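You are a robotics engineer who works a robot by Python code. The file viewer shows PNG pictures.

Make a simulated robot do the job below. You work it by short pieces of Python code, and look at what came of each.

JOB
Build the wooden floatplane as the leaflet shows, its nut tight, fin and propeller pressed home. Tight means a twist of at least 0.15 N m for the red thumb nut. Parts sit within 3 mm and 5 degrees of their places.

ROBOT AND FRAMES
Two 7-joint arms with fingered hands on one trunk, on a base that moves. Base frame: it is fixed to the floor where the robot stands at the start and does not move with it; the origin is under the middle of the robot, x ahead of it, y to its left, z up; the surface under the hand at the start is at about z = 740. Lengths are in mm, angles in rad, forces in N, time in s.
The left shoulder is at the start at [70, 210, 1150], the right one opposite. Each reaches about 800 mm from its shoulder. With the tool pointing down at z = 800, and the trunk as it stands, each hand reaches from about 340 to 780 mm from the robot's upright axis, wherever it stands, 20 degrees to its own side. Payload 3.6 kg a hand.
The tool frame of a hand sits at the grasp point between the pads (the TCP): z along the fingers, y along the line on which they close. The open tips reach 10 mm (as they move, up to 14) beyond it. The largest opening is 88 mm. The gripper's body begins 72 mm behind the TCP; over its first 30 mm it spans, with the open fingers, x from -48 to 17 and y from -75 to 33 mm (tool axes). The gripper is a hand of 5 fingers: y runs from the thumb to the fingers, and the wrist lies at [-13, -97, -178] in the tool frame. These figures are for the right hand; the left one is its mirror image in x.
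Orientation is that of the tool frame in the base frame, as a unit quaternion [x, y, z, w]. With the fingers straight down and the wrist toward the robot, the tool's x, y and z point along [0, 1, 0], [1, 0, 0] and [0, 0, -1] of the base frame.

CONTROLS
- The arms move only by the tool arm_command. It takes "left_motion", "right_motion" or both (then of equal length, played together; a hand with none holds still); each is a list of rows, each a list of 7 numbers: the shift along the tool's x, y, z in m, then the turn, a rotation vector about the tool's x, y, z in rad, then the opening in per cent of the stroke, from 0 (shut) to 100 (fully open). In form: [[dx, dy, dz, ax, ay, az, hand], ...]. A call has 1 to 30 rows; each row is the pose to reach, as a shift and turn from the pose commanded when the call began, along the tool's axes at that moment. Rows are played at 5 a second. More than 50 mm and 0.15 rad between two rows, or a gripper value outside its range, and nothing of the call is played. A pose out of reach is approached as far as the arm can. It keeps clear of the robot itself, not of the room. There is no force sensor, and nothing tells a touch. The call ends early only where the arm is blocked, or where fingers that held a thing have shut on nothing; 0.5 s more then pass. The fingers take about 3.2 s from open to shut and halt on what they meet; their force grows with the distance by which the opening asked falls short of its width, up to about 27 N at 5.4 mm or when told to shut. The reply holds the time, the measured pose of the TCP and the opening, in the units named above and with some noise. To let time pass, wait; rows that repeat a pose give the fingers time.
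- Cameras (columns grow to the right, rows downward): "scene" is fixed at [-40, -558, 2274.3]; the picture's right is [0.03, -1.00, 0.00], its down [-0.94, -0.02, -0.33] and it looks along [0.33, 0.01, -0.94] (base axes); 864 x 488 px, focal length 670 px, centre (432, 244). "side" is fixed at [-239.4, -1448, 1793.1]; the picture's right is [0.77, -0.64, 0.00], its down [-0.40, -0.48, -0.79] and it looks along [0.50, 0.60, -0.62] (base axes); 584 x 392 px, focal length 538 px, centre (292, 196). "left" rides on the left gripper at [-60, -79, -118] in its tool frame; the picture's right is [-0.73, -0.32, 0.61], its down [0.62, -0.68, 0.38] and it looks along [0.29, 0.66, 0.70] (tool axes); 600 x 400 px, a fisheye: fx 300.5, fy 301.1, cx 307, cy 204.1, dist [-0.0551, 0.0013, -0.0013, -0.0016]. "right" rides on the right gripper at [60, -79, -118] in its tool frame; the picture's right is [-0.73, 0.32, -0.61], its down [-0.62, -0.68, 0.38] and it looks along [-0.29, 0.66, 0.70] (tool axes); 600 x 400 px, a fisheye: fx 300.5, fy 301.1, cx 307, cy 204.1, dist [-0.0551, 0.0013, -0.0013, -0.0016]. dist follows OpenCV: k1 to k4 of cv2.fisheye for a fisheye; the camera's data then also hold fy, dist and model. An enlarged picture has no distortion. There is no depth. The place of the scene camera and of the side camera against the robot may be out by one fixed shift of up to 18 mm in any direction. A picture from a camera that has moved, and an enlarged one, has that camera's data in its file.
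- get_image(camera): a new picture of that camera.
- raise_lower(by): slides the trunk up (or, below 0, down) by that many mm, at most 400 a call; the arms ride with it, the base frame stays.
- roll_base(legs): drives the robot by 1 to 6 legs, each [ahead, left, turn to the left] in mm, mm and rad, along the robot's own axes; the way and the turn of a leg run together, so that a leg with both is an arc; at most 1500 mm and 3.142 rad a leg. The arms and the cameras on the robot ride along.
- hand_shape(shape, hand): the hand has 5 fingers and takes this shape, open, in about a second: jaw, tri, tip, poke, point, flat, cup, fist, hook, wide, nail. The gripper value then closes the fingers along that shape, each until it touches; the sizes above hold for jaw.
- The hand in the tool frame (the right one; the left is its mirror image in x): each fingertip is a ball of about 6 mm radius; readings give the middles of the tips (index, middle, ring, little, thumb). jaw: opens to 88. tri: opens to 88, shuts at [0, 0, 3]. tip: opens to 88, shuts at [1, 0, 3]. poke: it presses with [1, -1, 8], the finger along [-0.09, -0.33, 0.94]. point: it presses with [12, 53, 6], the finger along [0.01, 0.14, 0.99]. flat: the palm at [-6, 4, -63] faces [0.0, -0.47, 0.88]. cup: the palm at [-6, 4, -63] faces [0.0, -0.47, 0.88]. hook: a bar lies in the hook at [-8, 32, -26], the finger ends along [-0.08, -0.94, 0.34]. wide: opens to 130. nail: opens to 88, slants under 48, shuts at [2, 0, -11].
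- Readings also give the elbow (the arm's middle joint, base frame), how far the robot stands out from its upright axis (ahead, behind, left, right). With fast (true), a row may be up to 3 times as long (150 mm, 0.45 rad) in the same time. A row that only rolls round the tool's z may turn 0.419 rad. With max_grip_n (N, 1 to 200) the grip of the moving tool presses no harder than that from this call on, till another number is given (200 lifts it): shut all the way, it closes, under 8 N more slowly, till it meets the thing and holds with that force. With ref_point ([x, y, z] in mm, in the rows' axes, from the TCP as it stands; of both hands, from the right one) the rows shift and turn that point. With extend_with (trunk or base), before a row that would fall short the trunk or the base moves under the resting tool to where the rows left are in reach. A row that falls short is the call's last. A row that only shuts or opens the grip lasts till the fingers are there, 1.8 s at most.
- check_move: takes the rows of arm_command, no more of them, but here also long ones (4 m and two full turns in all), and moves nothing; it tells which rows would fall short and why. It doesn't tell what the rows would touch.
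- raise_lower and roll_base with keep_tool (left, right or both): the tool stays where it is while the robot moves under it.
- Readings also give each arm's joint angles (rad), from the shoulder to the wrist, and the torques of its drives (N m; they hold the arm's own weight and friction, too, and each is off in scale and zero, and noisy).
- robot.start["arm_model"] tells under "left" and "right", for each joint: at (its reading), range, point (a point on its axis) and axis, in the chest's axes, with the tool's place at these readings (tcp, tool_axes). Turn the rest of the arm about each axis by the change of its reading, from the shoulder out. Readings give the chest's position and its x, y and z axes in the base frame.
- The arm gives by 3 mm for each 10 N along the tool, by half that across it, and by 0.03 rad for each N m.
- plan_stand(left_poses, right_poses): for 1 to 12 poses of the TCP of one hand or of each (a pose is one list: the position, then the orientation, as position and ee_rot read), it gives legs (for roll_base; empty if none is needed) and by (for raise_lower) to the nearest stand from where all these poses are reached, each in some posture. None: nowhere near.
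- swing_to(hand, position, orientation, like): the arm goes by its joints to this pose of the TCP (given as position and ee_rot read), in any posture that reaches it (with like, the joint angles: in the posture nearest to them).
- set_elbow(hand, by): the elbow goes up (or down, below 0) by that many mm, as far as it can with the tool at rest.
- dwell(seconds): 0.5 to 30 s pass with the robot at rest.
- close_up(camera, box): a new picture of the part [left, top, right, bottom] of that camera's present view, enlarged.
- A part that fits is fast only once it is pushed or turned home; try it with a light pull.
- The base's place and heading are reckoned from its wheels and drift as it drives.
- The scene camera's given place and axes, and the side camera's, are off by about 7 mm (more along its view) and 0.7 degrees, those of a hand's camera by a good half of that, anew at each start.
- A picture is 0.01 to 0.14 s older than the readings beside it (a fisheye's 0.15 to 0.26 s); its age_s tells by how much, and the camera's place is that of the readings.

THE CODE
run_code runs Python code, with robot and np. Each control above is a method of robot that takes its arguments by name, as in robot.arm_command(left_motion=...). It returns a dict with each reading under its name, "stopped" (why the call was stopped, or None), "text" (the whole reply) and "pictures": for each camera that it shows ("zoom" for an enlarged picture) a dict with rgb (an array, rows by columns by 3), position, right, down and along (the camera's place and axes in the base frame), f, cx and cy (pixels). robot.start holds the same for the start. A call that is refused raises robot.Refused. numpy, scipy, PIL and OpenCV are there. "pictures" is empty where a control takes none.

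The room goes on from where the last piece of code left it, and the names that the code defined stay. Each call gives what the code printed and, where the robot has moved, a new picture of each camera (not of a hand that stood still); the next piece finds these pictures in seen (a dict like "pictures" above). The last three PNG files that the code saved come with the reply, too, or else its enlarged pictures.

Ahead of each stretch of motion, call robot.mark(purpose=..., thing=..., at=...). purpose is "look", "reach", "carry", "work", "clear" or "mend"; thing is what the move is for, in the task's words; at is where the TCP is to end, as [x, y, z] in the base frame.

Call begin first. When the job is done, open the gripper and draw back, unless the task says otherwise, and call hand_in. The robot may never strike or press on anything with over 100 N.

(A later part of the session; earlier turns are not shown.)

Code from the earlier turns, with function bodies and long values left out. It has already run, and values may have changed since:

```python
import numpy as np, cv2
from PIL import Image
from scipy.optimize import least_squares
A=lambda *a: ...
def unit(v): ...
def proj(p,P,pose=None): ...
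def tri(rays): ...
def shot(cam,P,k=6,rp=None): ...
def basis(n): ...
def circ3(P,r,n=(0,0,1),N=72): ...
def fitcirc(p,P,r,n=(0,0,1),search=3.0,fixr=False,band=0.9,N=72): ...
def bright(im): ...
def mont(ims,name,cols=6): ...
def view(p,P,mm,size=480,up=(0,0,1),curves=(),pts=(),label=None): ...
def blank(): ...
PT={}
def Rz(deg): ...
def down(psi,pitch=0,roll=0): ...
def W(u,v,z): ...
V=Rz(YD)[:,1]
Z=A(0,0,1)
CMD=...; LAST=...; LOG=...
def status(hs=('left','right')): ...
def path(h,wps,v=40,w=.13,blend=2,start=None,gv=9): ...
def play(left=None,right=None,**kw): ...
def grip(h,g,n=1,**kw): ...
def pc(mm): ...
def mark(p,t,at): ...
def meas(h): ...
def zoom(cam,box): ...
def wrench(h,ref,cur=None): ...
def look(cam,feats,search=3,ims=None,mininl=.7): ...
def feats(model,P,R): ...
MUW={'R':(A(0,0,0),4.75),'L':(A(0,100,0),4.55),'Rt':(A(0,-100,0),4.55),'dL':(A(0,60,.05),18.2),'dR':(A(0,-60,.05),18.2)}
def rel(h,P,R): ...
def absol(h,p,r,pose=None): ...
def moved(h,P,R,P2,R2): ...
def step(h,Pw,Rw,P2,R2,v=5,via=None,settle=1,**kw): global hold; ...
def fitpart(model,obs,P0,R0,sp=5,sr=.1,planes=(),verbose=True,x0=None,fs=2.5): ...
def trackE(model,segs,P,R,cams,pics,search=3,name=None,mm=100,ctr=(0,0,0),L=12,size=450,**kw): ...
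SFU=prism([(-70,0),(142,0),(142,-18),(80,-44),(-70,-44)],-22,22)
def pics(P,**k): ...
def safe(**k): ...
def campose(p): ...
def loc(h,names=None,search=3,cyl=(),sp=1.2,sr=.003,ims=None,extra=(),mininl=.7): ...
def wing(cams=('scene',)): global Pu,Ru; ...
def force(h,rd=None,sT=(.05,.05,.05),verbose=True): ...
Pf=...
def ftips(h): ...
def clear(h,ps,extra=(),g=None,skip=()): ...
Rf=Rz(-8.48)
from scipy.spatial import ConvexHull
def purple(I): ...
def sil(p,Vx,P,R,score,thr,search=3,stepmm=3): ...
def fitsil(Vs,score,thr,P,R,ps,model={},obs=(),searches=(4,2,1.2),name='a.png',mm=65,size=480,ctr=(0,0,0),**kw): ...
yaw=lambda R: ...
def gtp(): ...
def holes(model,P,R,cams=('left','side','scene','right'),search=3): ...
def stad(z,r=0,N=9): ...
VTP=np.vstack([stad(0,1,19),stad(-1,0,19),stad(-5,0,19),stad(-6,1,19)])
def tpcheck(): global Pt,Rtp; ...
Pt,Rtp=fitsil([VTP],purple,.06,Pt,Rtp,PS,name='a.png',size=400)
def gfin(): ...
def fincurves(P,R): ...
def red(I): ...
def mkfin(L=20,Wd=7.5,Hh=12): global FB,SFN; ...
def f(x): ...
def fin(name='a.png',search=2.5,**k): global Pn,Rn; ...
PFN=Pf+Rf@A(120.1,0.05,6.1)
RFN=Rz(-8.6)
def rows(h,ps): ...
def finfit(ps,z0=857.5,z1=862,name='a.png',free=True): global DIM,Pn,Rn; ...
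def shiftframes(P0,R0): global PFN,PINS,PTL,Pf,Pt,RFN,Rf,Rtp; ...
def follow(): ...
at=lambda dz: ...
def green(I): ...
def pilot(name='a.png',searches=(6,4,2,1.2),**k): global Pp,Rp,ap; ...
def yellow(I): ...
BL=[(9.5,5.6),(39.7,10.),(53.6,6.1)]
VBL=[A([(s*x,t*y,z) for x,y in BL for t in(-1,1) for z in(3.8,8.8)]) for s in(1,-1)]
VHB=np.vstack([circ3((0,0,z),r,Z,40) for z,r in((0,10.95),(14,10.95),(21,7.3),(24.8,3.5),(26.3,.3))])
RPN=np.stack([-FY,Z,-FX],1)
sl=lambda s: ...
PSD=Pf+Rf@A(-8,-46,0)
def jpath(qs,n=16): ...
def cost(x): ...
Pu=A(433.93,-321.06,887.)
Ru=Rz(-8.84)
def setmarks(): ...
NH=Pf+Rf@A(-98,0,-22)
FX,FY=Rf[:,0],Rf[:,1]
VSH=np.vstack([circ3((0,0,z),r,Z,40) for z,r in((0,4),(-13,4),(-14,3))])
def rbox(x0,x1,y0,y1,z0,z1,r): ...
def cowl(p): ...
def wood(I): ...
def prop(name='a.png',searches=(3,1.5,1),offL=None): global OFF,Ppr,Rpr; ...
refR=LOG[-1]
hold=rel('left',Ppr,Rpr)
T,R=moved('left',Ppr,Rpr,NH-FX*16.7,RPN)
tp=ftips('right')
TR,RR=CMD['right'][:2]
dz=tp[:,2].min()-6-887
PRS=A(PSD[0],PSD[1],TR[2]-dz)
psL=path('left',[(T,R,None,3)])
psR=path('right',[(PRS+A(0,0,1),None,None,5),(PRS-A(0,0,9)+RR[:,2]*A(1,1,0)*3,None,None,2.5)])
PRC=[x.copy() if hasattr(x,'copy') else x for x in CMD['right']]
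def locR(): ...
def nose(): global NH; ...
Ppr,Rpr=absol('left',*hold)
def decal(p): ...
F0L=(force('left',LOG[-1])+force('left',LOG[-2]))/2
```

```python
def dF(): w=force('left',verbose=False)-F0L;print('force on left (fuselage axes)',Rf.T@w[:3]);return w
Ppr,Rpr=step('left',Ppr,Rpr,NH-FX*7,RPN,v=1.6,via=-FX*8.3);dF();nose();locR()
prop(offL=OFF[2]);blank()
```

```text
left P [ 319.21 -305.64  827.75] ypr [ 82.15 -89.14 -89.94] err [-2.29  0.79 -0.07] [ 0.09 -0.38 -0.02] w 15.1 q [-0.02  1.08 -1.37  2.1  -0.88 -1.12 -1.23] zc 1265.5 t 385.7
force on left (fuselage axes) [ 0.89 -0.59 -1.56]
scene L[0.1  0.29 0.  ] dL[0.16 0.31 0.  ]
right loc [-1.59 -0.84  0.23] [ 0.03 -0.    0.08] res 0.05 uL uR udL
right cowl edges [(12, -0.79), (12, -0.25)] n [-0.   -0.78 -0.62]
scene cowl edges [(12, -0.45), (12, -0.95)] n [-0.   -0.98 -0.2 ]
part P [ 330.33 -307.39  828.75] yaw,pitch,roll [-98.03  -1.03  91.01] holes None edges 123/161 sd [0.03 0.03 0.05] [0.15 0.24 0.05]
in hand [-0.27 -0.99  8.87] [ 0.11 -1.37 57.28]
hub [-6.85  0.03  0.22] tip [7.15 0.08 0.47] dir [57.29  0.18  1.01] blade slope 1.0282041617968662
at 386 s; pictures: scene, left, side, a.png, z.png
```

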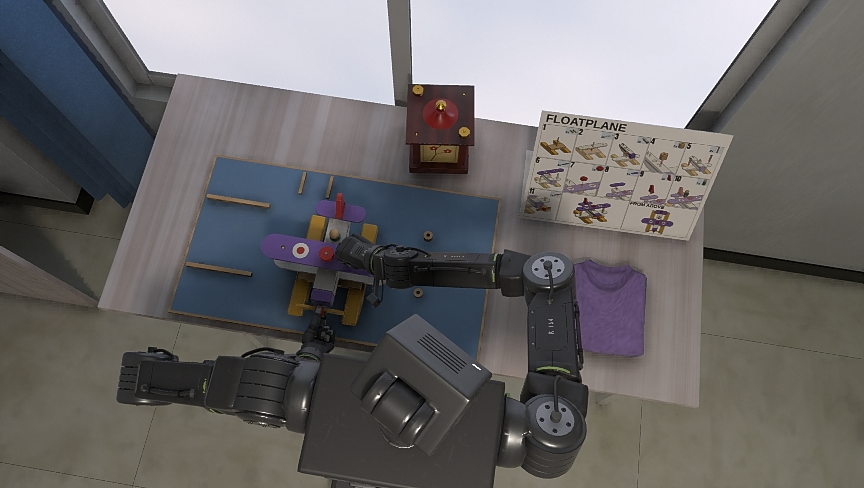

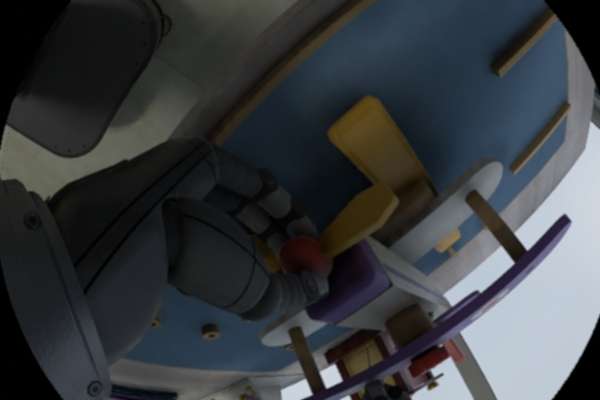

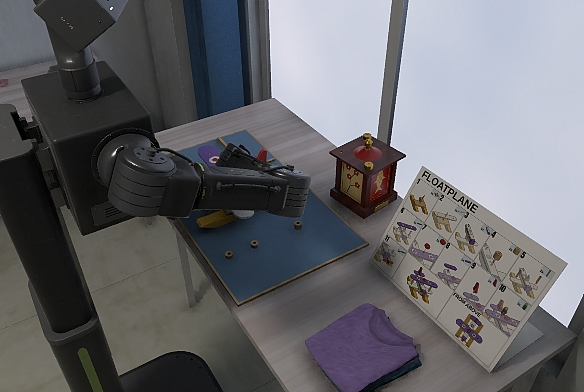

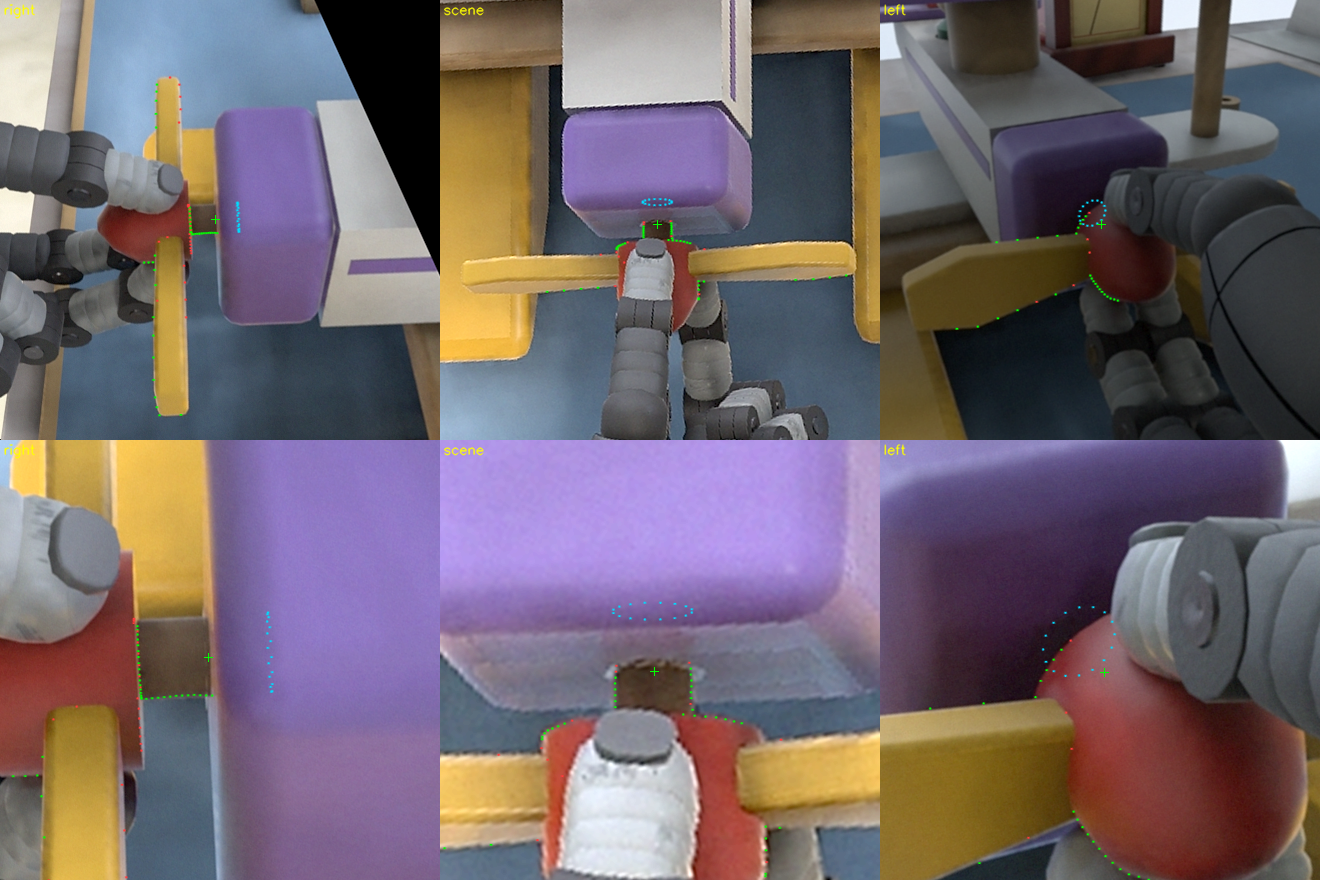

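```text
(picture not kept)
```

```python
T,R=CMD['left'][:2];TN=T+FX*6.85+FY*.3-Z*.1;mark('work','propeller',TN)
ps=path('left',[(TN+FX*10,None,None,2.5)],blend=1.5);play(left=ps+[ps[-1]],max_grip_n=22)
dF();wrench('right',refR);nose();locR();print(LAST['left_fingertips'])
def nosepics(name='a.png'):
    ims=[view(p,NH,20,520,label=p['cam'],up=Z if p['cam']!='scene' else FX)[0] for p in pics(NH,right=6,scene=6,left=5)];mont(ims,name);blank()
nosepics()
```

```text
left P [ 328.4  -307.97  828.75] ypr [ 94.07 -89.19 -77.97] err [-9.81  0.56  1.03] [ 0.05 -0.2  -0.08] w 12.4 q [ 0.    1.08 -1.36  2.09 -0.84 -1.1  -1.25] zc 1265.3 t 388.3
force on left (fuselage axes) [-13.42  -0.27   0.81]
dtau [-5.99  1.37 -8.28 -0.44  0.69 -0.59  0.01] F on hand [ 3.15 -3.24 17.12]
scene L[2.69 0.51 0.  ] dL[2.49 0.55 0.  ]
right loc [-2.49 -0.79  0.19] [0.02 0.   0.31] res 0.05 uL uR udL
[[-9.5, 11.9, 3.4], [7.3, 12.0, 2.8], [20.9, -3.8, -55.4], [31.2, -4.7, -59.1], [0.3, -12.8, 2.6]]
at 388 s; pictures: scene, left, side, a.png, z.png
```

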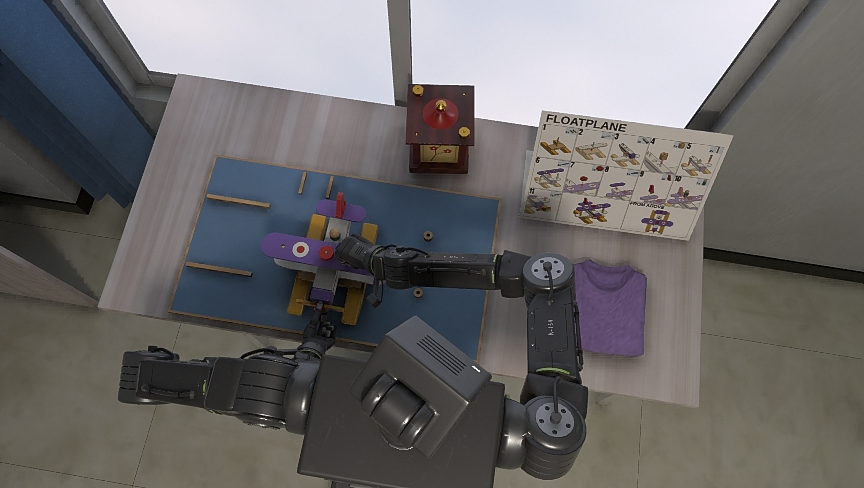

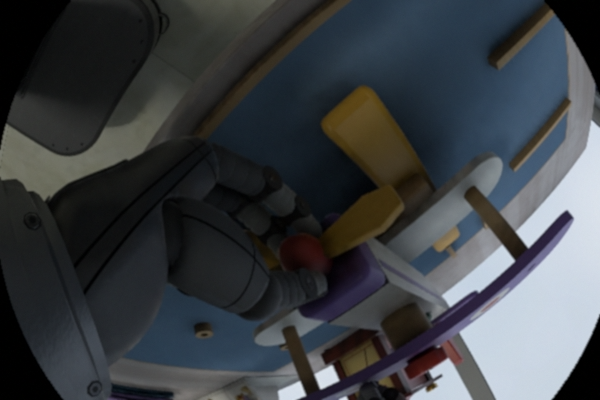

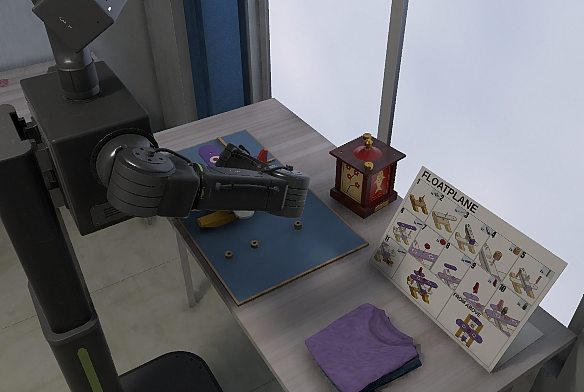

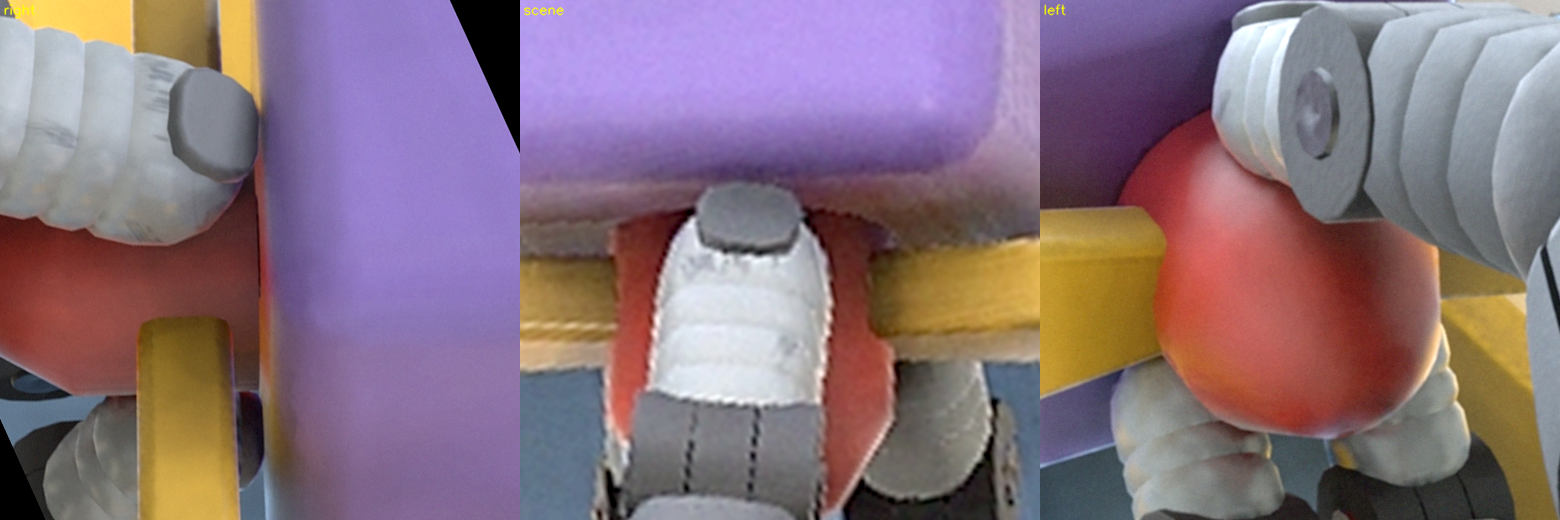

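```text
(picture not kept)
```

```python
ps=path('left',[(TN+FX*4.2,None,None,3)],blend=1);play(left=ps);dF()
T,R=CMD['left'][:2]
ps=[(T,R,0)]*2+path('left',[(T-FX*6,None,None,1.3)],blend=1)
play(left=ps,max_grip_n=2);dF();wrench('right',refR);nose();locR();print(LAST['left_fingertips']);nosepics()
```

```text
left P [ 328.41 -307.57  828.85] ypr [ 81.57 -89.25 -90.53] err [-4.07  0.14  1.13] [-0.02 -0.37 -0.02] w 11.7 q [-0.    1.08 -1.36  2.09 -0.85 -1.1  -1.24] zc 1264.4 t 389.4
force on left (fuselage axes) [-2.01 -1.08 -1.05]
left P [ 325.8  -308.46  826.95] ypr [ 81.62 -89.25 -90.58] err [-0.74 -1.61 -0.77] [-0.02 -0.37  0.09] w 15.2 q [-0.01  1.08 -1.36  2.09 -0.86 -1.11 -1.24] zc 1266.0 t 391.4
force on left (fuselage axes) [ 4.07 -0.44 -1.  ]
dtau [-5.31  3.13 -8.91 -2.67  0.52 -1.11 -0.09] F on hand [-0.74 -3.96 20.84]
scene L[3.63 0.57 0.  ] dL[3.33 0.63 0.  ]
right loc [-3.21 -0.9  -0.77] [0.01 0.01 0.56] res 0.05 uL uR udL
[[-7.2, 15.0, 3.6], [6.8, 12.9, 4.3], [21.6, -5.9, -49.5], [30.7, -6.0, -55.7], [-1.1, -14.0, 2.6]]
at 391 s; pictures: scene, left, side, a.png, z.png
```

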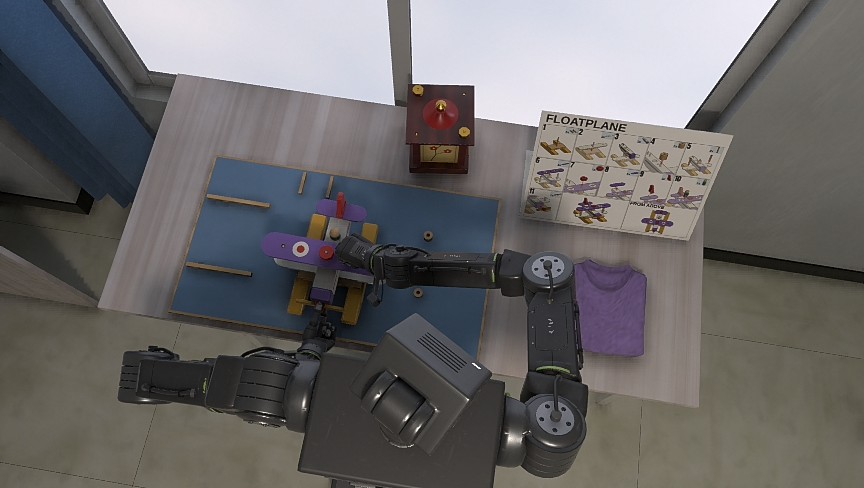

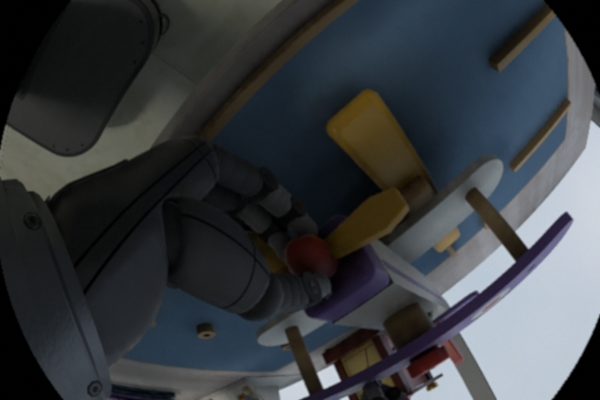

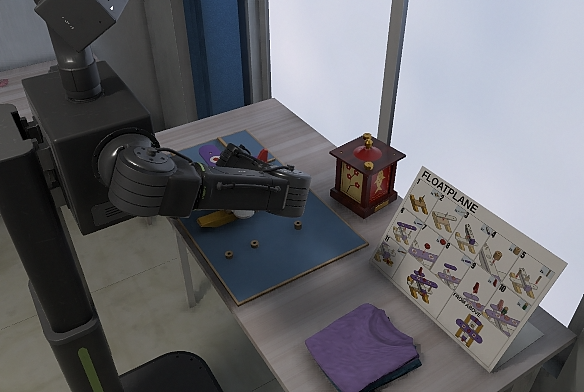

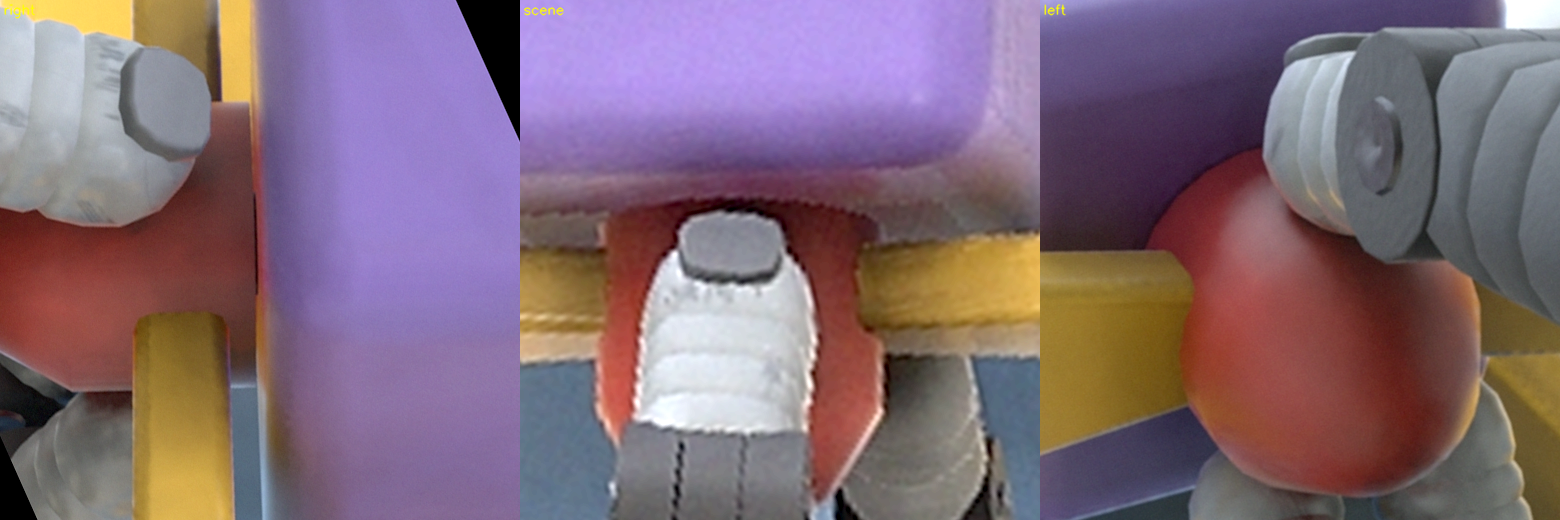

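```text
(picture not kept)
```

```python
T,R=CMD['left'][:2];TL=T-FX*55+FY*90+Z*60
mark('clear','propeller',TL);grip('left',pc(42),max_grip_n=10)
CMD['right']=[PRC[0].copy(),PRC[1].copy(),0]
TR,RR=CMD['right'][:2]
psL=path('left',[(T-FX*42,None,None,9),(TL,Rz(-12)@R,pc(60),18)])
psR=path('right',[(TR+Z*12,None,None,4),(TR+Z*45-V*12,None,pc(8),12),(W(-10,-290,990),down(50,25),pc(50),30)])
clear('left',psL,extra=[((0,25,3),10)]);safe(left=psL+[psL[-1]],right=psR+[psR[-1]])
P0,R0=Pu.copy(),Ru.copy();Pu=Pu+A(3,.6,0);wing();shiftframes(P0,R0);NH=Pf+Rf@A(-98,0,-22);FX,FY=Rf[:,0],Rf[:,1]
loc('right',search=5,sp=2.5)
C=Pf+A(0,0,-15)
mont([view(shot('scene',C,3.6),C,175,700,up=FX)[0],view(shot('right',C,1.3),C,175,700)[0]],'a.png');Image.fromarray(bright(shot('side',C,3.5)['rgb'])).resize((1168,784),Image.BICUBIC).save('b.png');blank()
```

```text
left P [ 325.31 -306.86  827.95] ypr [ 82.15 -89.14 -89.94] err [-1.23 -0.01  0.23] [ 0.09 -0.38 -0.02] w 41.4 q [-0.01  1.08 -1.36  2.09 -0.87 -1.11 -1.24] zc 1266.0 t 393.1
clear {'fus': (0.8, 0, 8), 'flL': (39.7, 6, 8), 'mat': (39.4, 3, 8)}
check 17 every row is in reach
left P [ 283.28 -210.54  888.85] ypr [ 79.99 -88.85 -80.15] err [-1.63 -0.6   1.13] [ 0.33 -0.3   0.02] w 62.8 q [-0.14  1.55 -1.42  2.2  -1.27 -0.94 -0.84] zc 1266.6 t 397.5
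right P [ 383.84 -608.93  990.75] ypr [49.65 24.68  0.43] err [-0.91 -0.63  0.75] [ 0.    0.51 -0.17] w 50.9 q [ 1.14  1.01 -1.71  2.29  0.24 -0.43  0.94] zc 1266.6 t 397.5
scene L[ 0.66 -0.    0.  ] Rt[-0.92  0.23  0.  ] dL[0.38 0.05 0.  ] dR[-0.57  0.2   0.  ]
part P [ 436.82 -320.34  887.  ] yaw,pitch,roll [-9.3  0.   0. ] holes 0.02 edges 0/0 sd [0.04 0.04 0.02] [0.01 0.01 0.03]
[  3.52   2.32 887.  ]
right loc [-0.55  0.83  0.19] [ 0.06  0.24 -0.19] res 0.28 hoF hoN uL uR udL udR
at 397 s; pictures: scene, right, left, side, a.png, b.png, z.png
```

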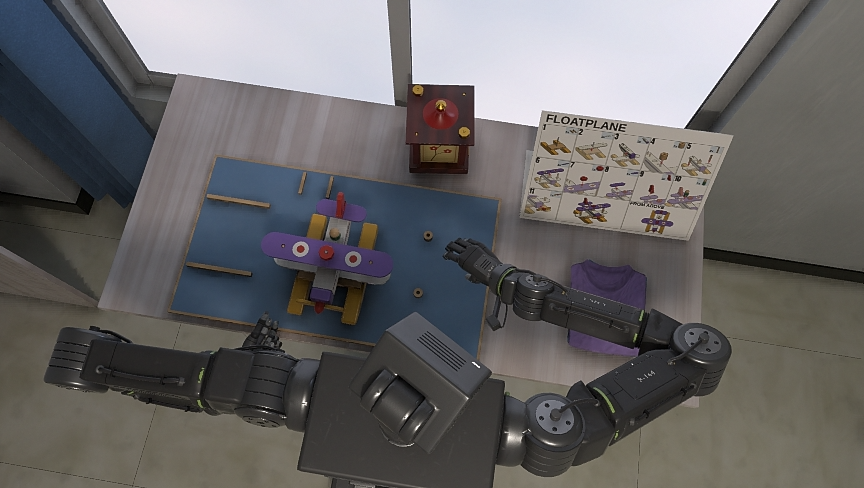

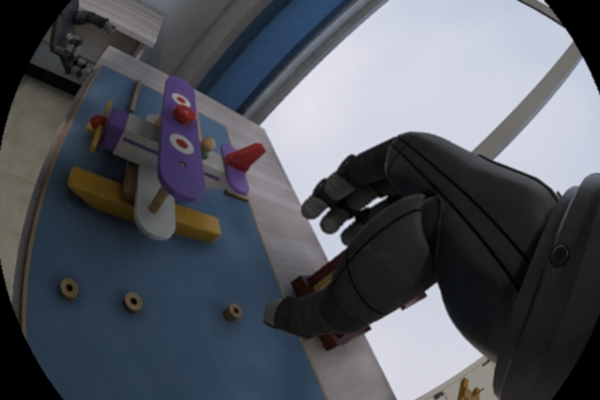

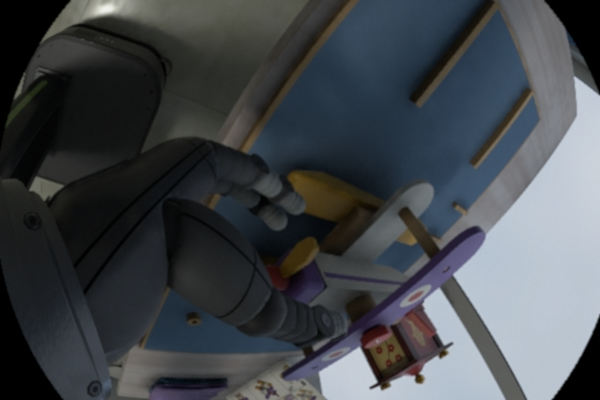

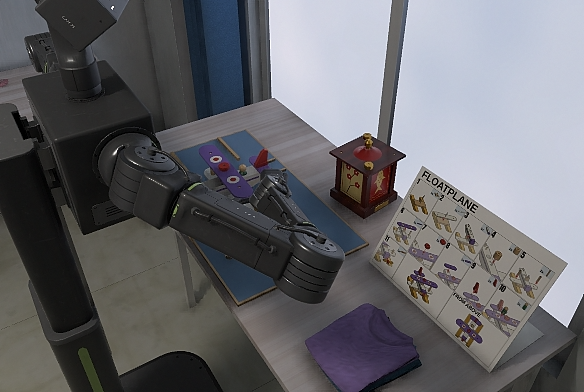

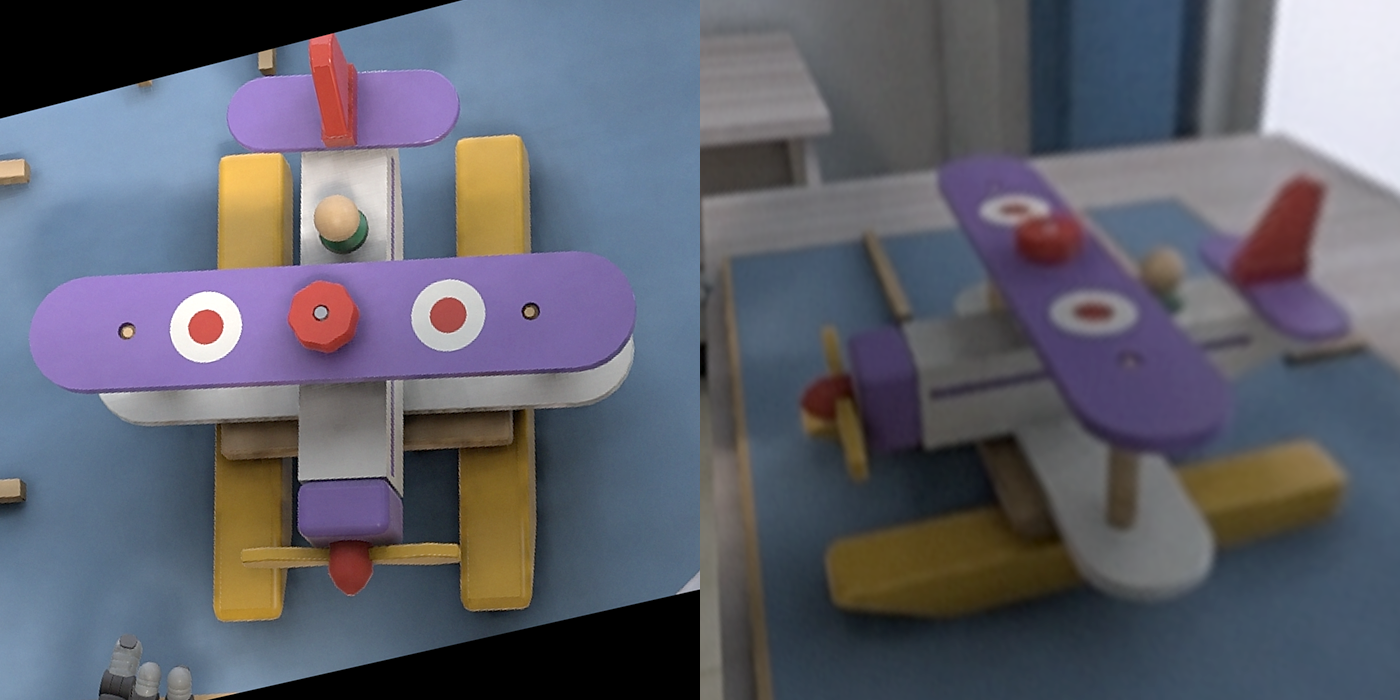

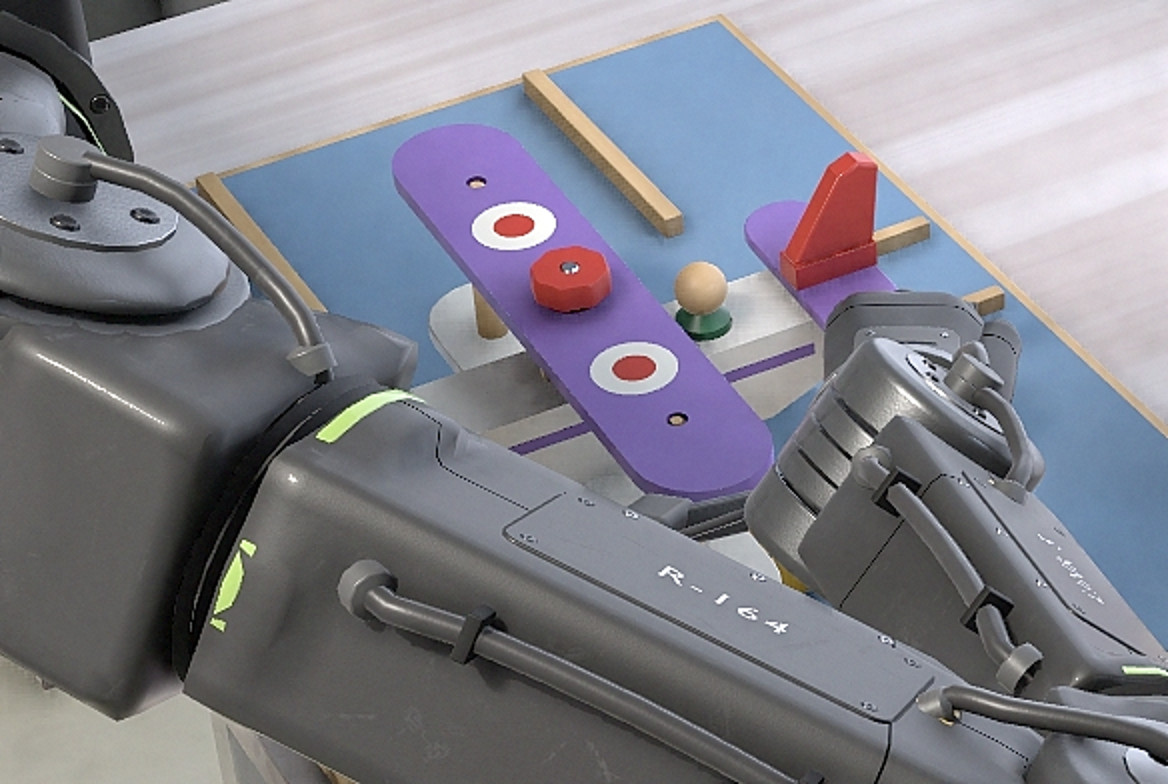

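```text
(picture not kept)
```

```python
P2,R2=trackE({},SFU,Pf,Rf,(),pics(Pf+FX*30,scene=5,side=5,right=2),search=1.5,sp=A(2,2,.3),sr=A(.003,.003,.02));print('fuselage vs expected',Rf.T@(P2-Pf),yaw(R2)-yaw(Rf),'upper wing yaw vs fuselage',yaw(Ru)-yaw(R2))
Pn=PFN+A(0,0,.4);Rn=RFN;finfit(pics(Pn+A(0,0,2),side=6,scene=6,right=6),z0=857,z1=857,free=False,name=None)
Pt2,Rt2=fitsil([VTP],purple,.06,Pt,Rtp,pics(Pt,scene=6,right=4),name=None,sr=A(.01,.003,.05));print('tailplane',Rf.T@(Pt2-Pf),yaw(Rt2)-yaw(Rf))
X=PT['aC']+A(0,0,19.3);rs=[]
for p in pics(X,side=6,right=6,scene=6):
    c=campose(p)[0];Q,rr,inl=fitcirc(p,X,11.5,c-X,search=3,fixr=True);rs.append((c,unit(Q-c)))
X,e=tri(rs);print('pilot head',Rf.T@(X-PT['aC']),e)
loc('left',['uL','udL','hoN','hoF'],search=5,sp=2.5)
RPN=np.stack([-FY,Z,-FX],1);P,R=NH.copy(),RPN;ps=pics(NH,right=4,scene=6,left=2.5)
for it,se in enumerate((3,1.5,1)):
    pls=[sum([sil(p,Vx,P,R,yellow,.25,se,2) for Vx in VBL],[])+sil(p,VHB,P,R,red,.45,se,1.5) for p in ps];P,R=fitpart({},[],NH,RPN,planes=sum(pls,[]),verbose=it==2,sr=.1)
print('propeller',Rf.T@(P-NH),'dir',-Rf.T@R[:,2]*57.3,'blade slope',R[2,0]*57.3)
ol=NH+np.vstack([np.linspace(A(s*a[0],t*a[1],8.8),A(s*b[0],t*b[1],8.8),8) for s in(1,-1) for t in(1,-1) for a,b in zip(BL,BL[1:])])@RPN.T
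mont([view(p,NH,60,450,curves=[ol],label=p['cam'])[0] for p in ps]+[view(shot('right',q,5),q,45,450)[0] for q in(PFN+Z*15,Pu+Z*5+FX*25,Pf-FY*90)],'a.png',3);blank();status()
```

```text
part P [ 437.17 -321.19  850.68] yaw,pitch,roll [-8.97 -0.09 -0.  ] holes None edges 72/118 sd [0.05 0.04 0.05] [0.07 0.05 0.03]
fuselage vs expected [0.12 0.47 0.16] -0.32460131456616637 upper wing yaw vs fuselage -0.3288289200886414
pins []
fin [ 0.15 -0.45  0.31] [-0.13  0.09 -0.59] dims [19.81  7.76 12.1 ] inl 90/142 off [-0.   0.   0.   0.  -0.   0.   0.8  0.7 -1.3]
part P [ 555.65 -339.73  857.29] yaw,pitch,roll [-10.19  -2.05   0.05] holes None edges 111/169 sd [0.05 0.04 0.05] [0.05 0.13 0.06]
tailplane [120.04  -0.05   6.77] -1.5437737299762126
pilot head [ 0.06 -0.41 19.31] [0.27 0.23 0.09]
left loc [0.95 1.1  1.35] [ 0.37 -0.12 -0.06] res 0.02 uL hoN
part P [ 340.81 -305.93  828.07] yaw,pitch,roll [-98.86   4.99  85.04] holes None edges 182/303 sd [0.02 0.04 0.05] [0.09 0.14 0.04]
propeller [ 0.56  1.07 -0.46] dir [57.09  0.22 -4.94] blade slope -4.983183937889849
left P [ 283.28 -210.54  888.85] ypr [ 79.99 -88.85 -80.15] err [-2.58 -1.7  -0.21] [-0.04 -0.18  0.08] w 62.8 q [-0.14  1.55 -1.42  2.2  -1.27 -0.94 -0.84] zc 1266.6 t 397.5
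right P [ 383.84 -608.93  990.75] ypr [49.65 24.68  0.43] err [-0.36 -1.45  0.56] [-0.06  0.27  0.01] w 50.9 q [ 1.14  1.01 -1.71  2.29  0.24 -0.43  0.94] zc 1266.6 t 397.5
at 397 s; pictures: a.png, z.png
```

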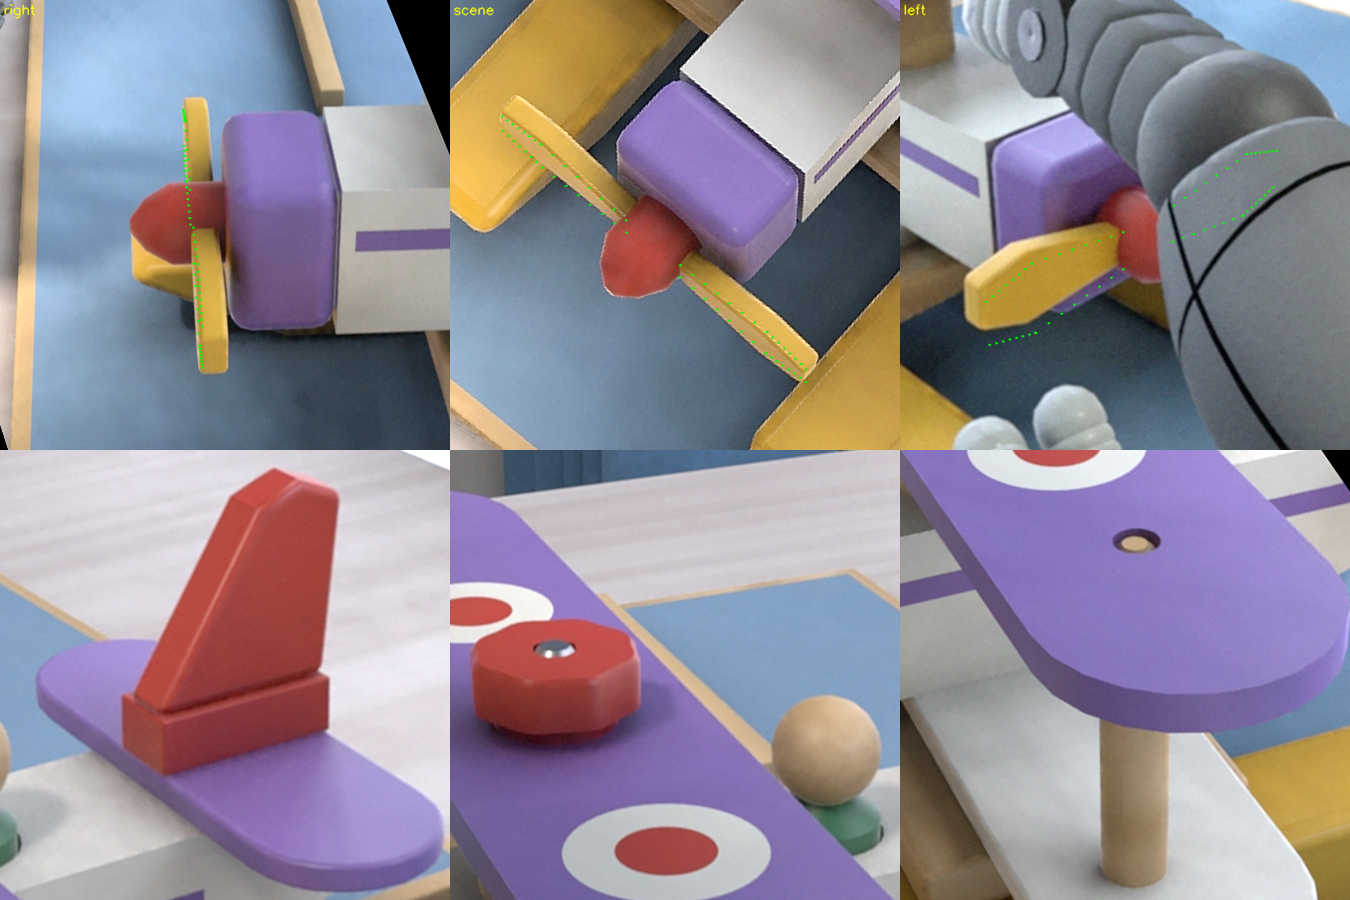

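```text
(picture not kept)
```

```python
def bladeroll(p,a0=-3.):
    c=campose(p)[0];e1,e2=basis(NH-c);x=A(a0,0,0,0)
    pose=lambda x:(NH+x[1]*e1+x[2]*e2,RPN@Rz(x[0]))
    for se in(4,2.5,1.2,1.2):
        P,R=pose(x);pl=sum([sil(p,Vx,P,R,yellow,.25,se,.8) for Vx in VBL],[]);pl=[t for t in pl if abs(t[0][0])>13]+[t for t in sil(p,VHB,P,R,red,.45,se,.8) if t[0][2]<14.1]
        M,Q,N=[A([l[i] for l in pl]) for i in range(3)]
        def f(x):
            P,R=pose(x);return np.append((((P+M@R.T-Q)*N).sum(1)+x[3])/.15,x[3]/.1)
        s=least_squares(f,x,loss='soft_l1',f_scale=2);x=s.x
    print(p['cam'],'roll %.1f'%x[0],'sd %.2f'%np.sqrt(np.linalg.inv(s.jac.T@s.jac)[0,0]),x[1:],'inl',(abs(s.fun)<2).mean().round(2),'cam',Rf.T@(c-NH))
    P,R=pose(x);ol=[P+np.vstack([np.linspace(A(s*a[0],t*a[1],z),A(s*b[0],t*b[1],z),8) for s in(1,-1) for t in(1,-1) for a,b in zip(BL,BL[1:]+[(53.6,0)])])@R.T for z in(8.8,3.8)]
    return view(p,NH,58,520,curves=ol,label=p['cam'])[0]
mont([bladeroll(p) for p in pics(NH,right=5,scene=6,left=3)],'a.png');blank()
```

```text
right roll -3.6 sd 0.11 [0.16 0.57 0.66] inl 0.4 cam [ -22.87 -361.27  232.1 ]
scene roll -4.1 sd 0.17 [-1.12  0.44  0.35] inl 0.42 cam [-344.47 -298.64 1467.62]
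left roll -4.6 sd 0.08 [-0.99  0.93 -0.02] inl 0.72 cam [-166.05  167.61  140.68]
at 397 s; pictures: a.png, z.png
```

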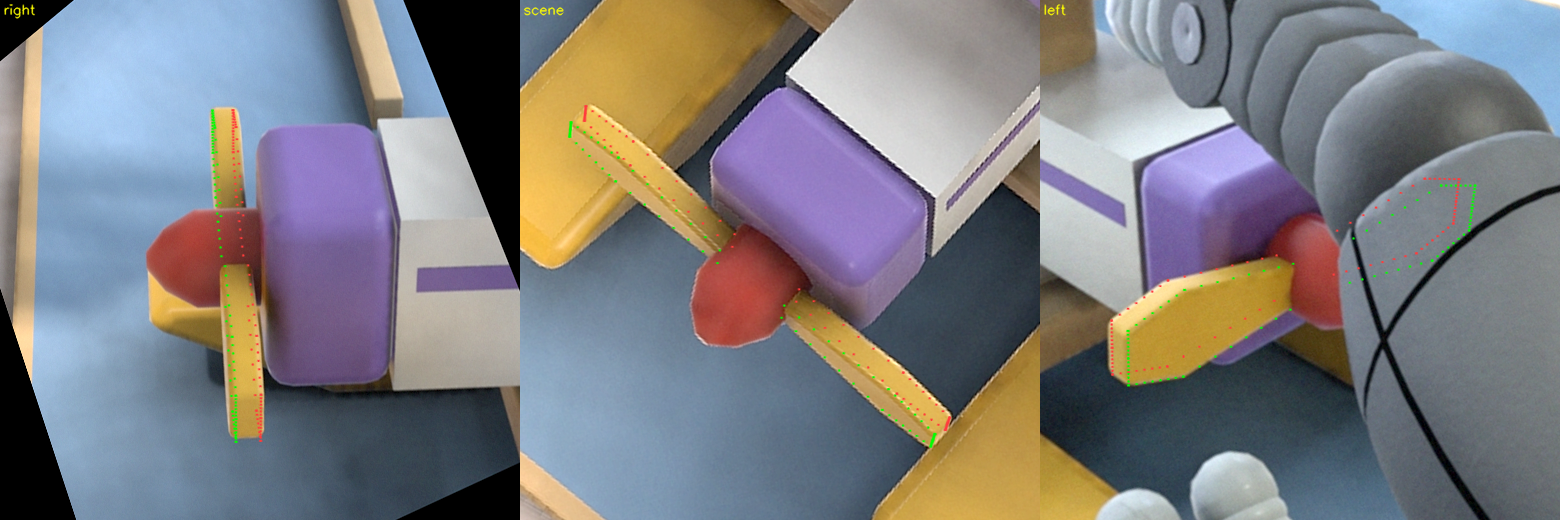

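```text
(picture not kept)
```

```python
Rfu=Rz(-8.85);RPN=np.stack([-Rfu[:,1],Z,-Rfu[:,0]],1);Pfu=P2 if False else Pf
ps=pics(NH,right=5,scene=6,left=3)
def blade(d,s):
    x1,x2,w0,w1,w2,z0,z1=d
    out=[(s*x,t*y,z) for x,y in((9.5,w0),(x1,w1),(x2,w2)) for t in(-1,1) for z in(z0+.8,z1-.8)]
    return A(out+[(s*x,t*y,z) for x,y in((9.5,w0-.7),(x1,w1-.7),(x2-.7,w2-.5)) for t in(-1,1) for z in(z0,z1)])
d0=A(39.7,54,5.6,10,6.1,2.8,9.5);B=[A(basis(NH-campose(p)[0])) for p in ps]
def hulldist(p,X,uv):
    H=ConvexHull(proj(p,X));return (uv@H.equations[:,:2].T+H.equations[:,2]).max(1)*np.linalg.norm(X.mean(0)-campose(p)[0])/p['f']
def solve(idx):
    x=np.concatenate([[-4],d0,[.16,.57,-1.12,.44,-.99,.93]])
    for se in(2,1.2,1):
        R=RPN@Rz(x[0]);D=[]
        for i in idx:
            p=ps[i];P=NH+x[8+2*i:10+2*i]@B[i]
            for s in(1,-1,0):
                pl=[q for m,q,n in sil(p,blade(x[1:8],s),P,R,yellow,.25,se,.7) if abs(m[0])>14] if s else [q for m,q,n in sil(p,VHB,P,R,red,.45,se,.7) if m[2]<14.1]
                if len(pl)>2: D.append((i,s,proj(p,A(pl))))
        f=lambda x:np.concatenate([hulldist(ps[i],NH+x[8+2*i:10+2*i]@B[i]+(blade(x[1:8],s) if s else VHB)@(RPN@Rz(x[0])).T,uv)/.15 for i,s,uv in D]+[(x[1:8]-d0)/.3,x[8:]/2])
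        r=least_squares(f,x,loss='soft_l1',f_scale=1.5);x=r.x
    print([ps[i]['cam'] for i in idx],'roll %.2f +- %.2f'%(x[0],np.sqrt(np.linalg.inv(r.jac.T@r.jac)[0,0])),x[1:8],'inl',(abs(r.fun)<2).mean().round(2))
for idx in([0,1,2],[0,1],[0,2],[1,2]): solve(idx)
a=zoom('scene',[560,190,700,240]);Image.fromarray(bright(a['rgb'])).resize((1400,int(1400*a['rgb'].shape[0]/a['rgb'].shape[1])),Image.BICUBIC).save('a.png');blank()
```

```text
['right', 'scene', 'left'] roll -3.97 +- 0.05 [41.18 54.25  5.13 10.21  5.4   2.5   9.26] inl 0.76
['right', 'scene'] roll -4.37 +- 0.10 [40.11 52.64  4.11 10.17  6.1   2.5   9.33] inl 0.74
['right', 'left'] roll -4.06 +- 0.05 [41.5  54.33  5.22 10.18  5.28  2.69  9.51] inl 0.69
['scene', 'left'] roll -4.10 +- 0.06 [40.78 54.62  5.15 10.16  5.79  2.28  8.98] inl 0.92
at 397 s; pictures: a.png, z.png
```

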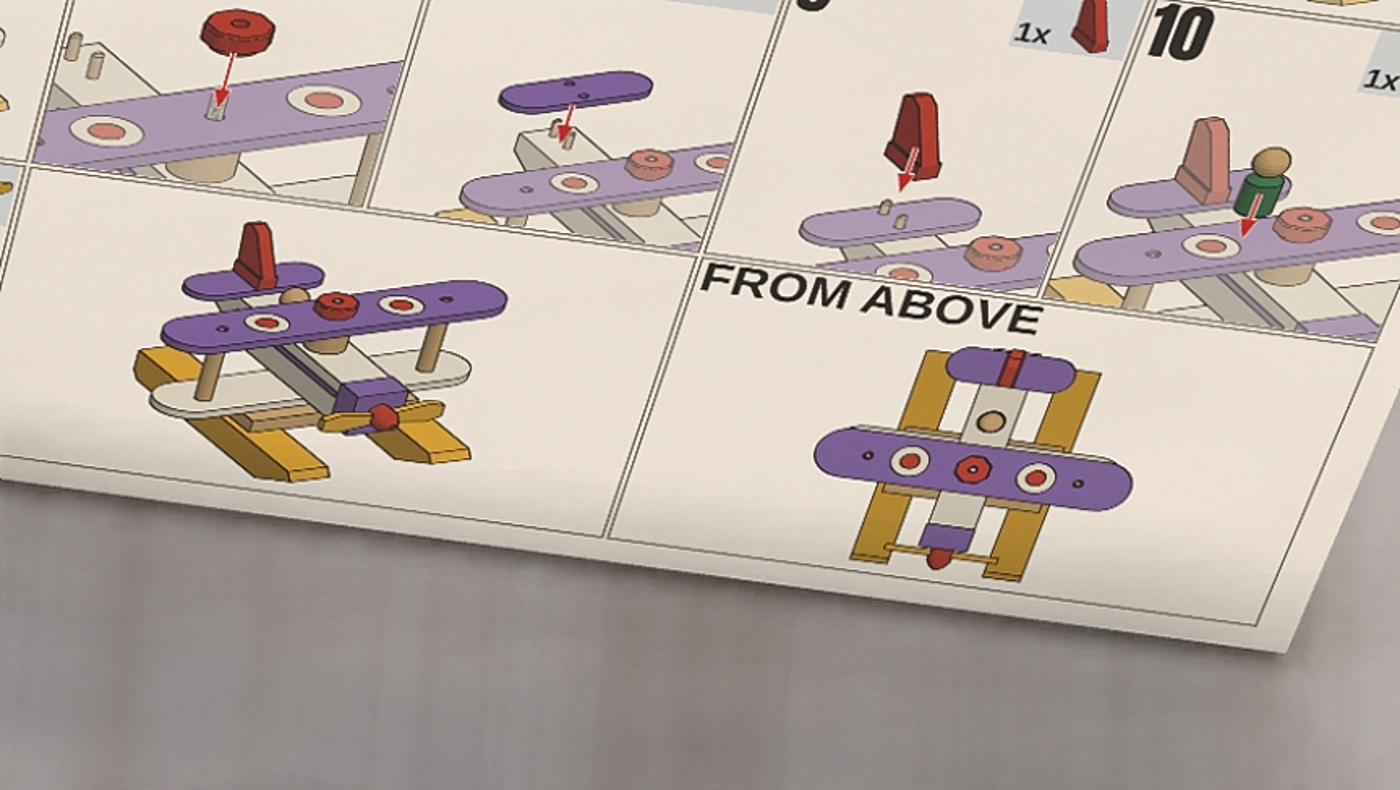

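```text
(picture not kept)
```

Request:
hand_in()

```text
Handed in.
```

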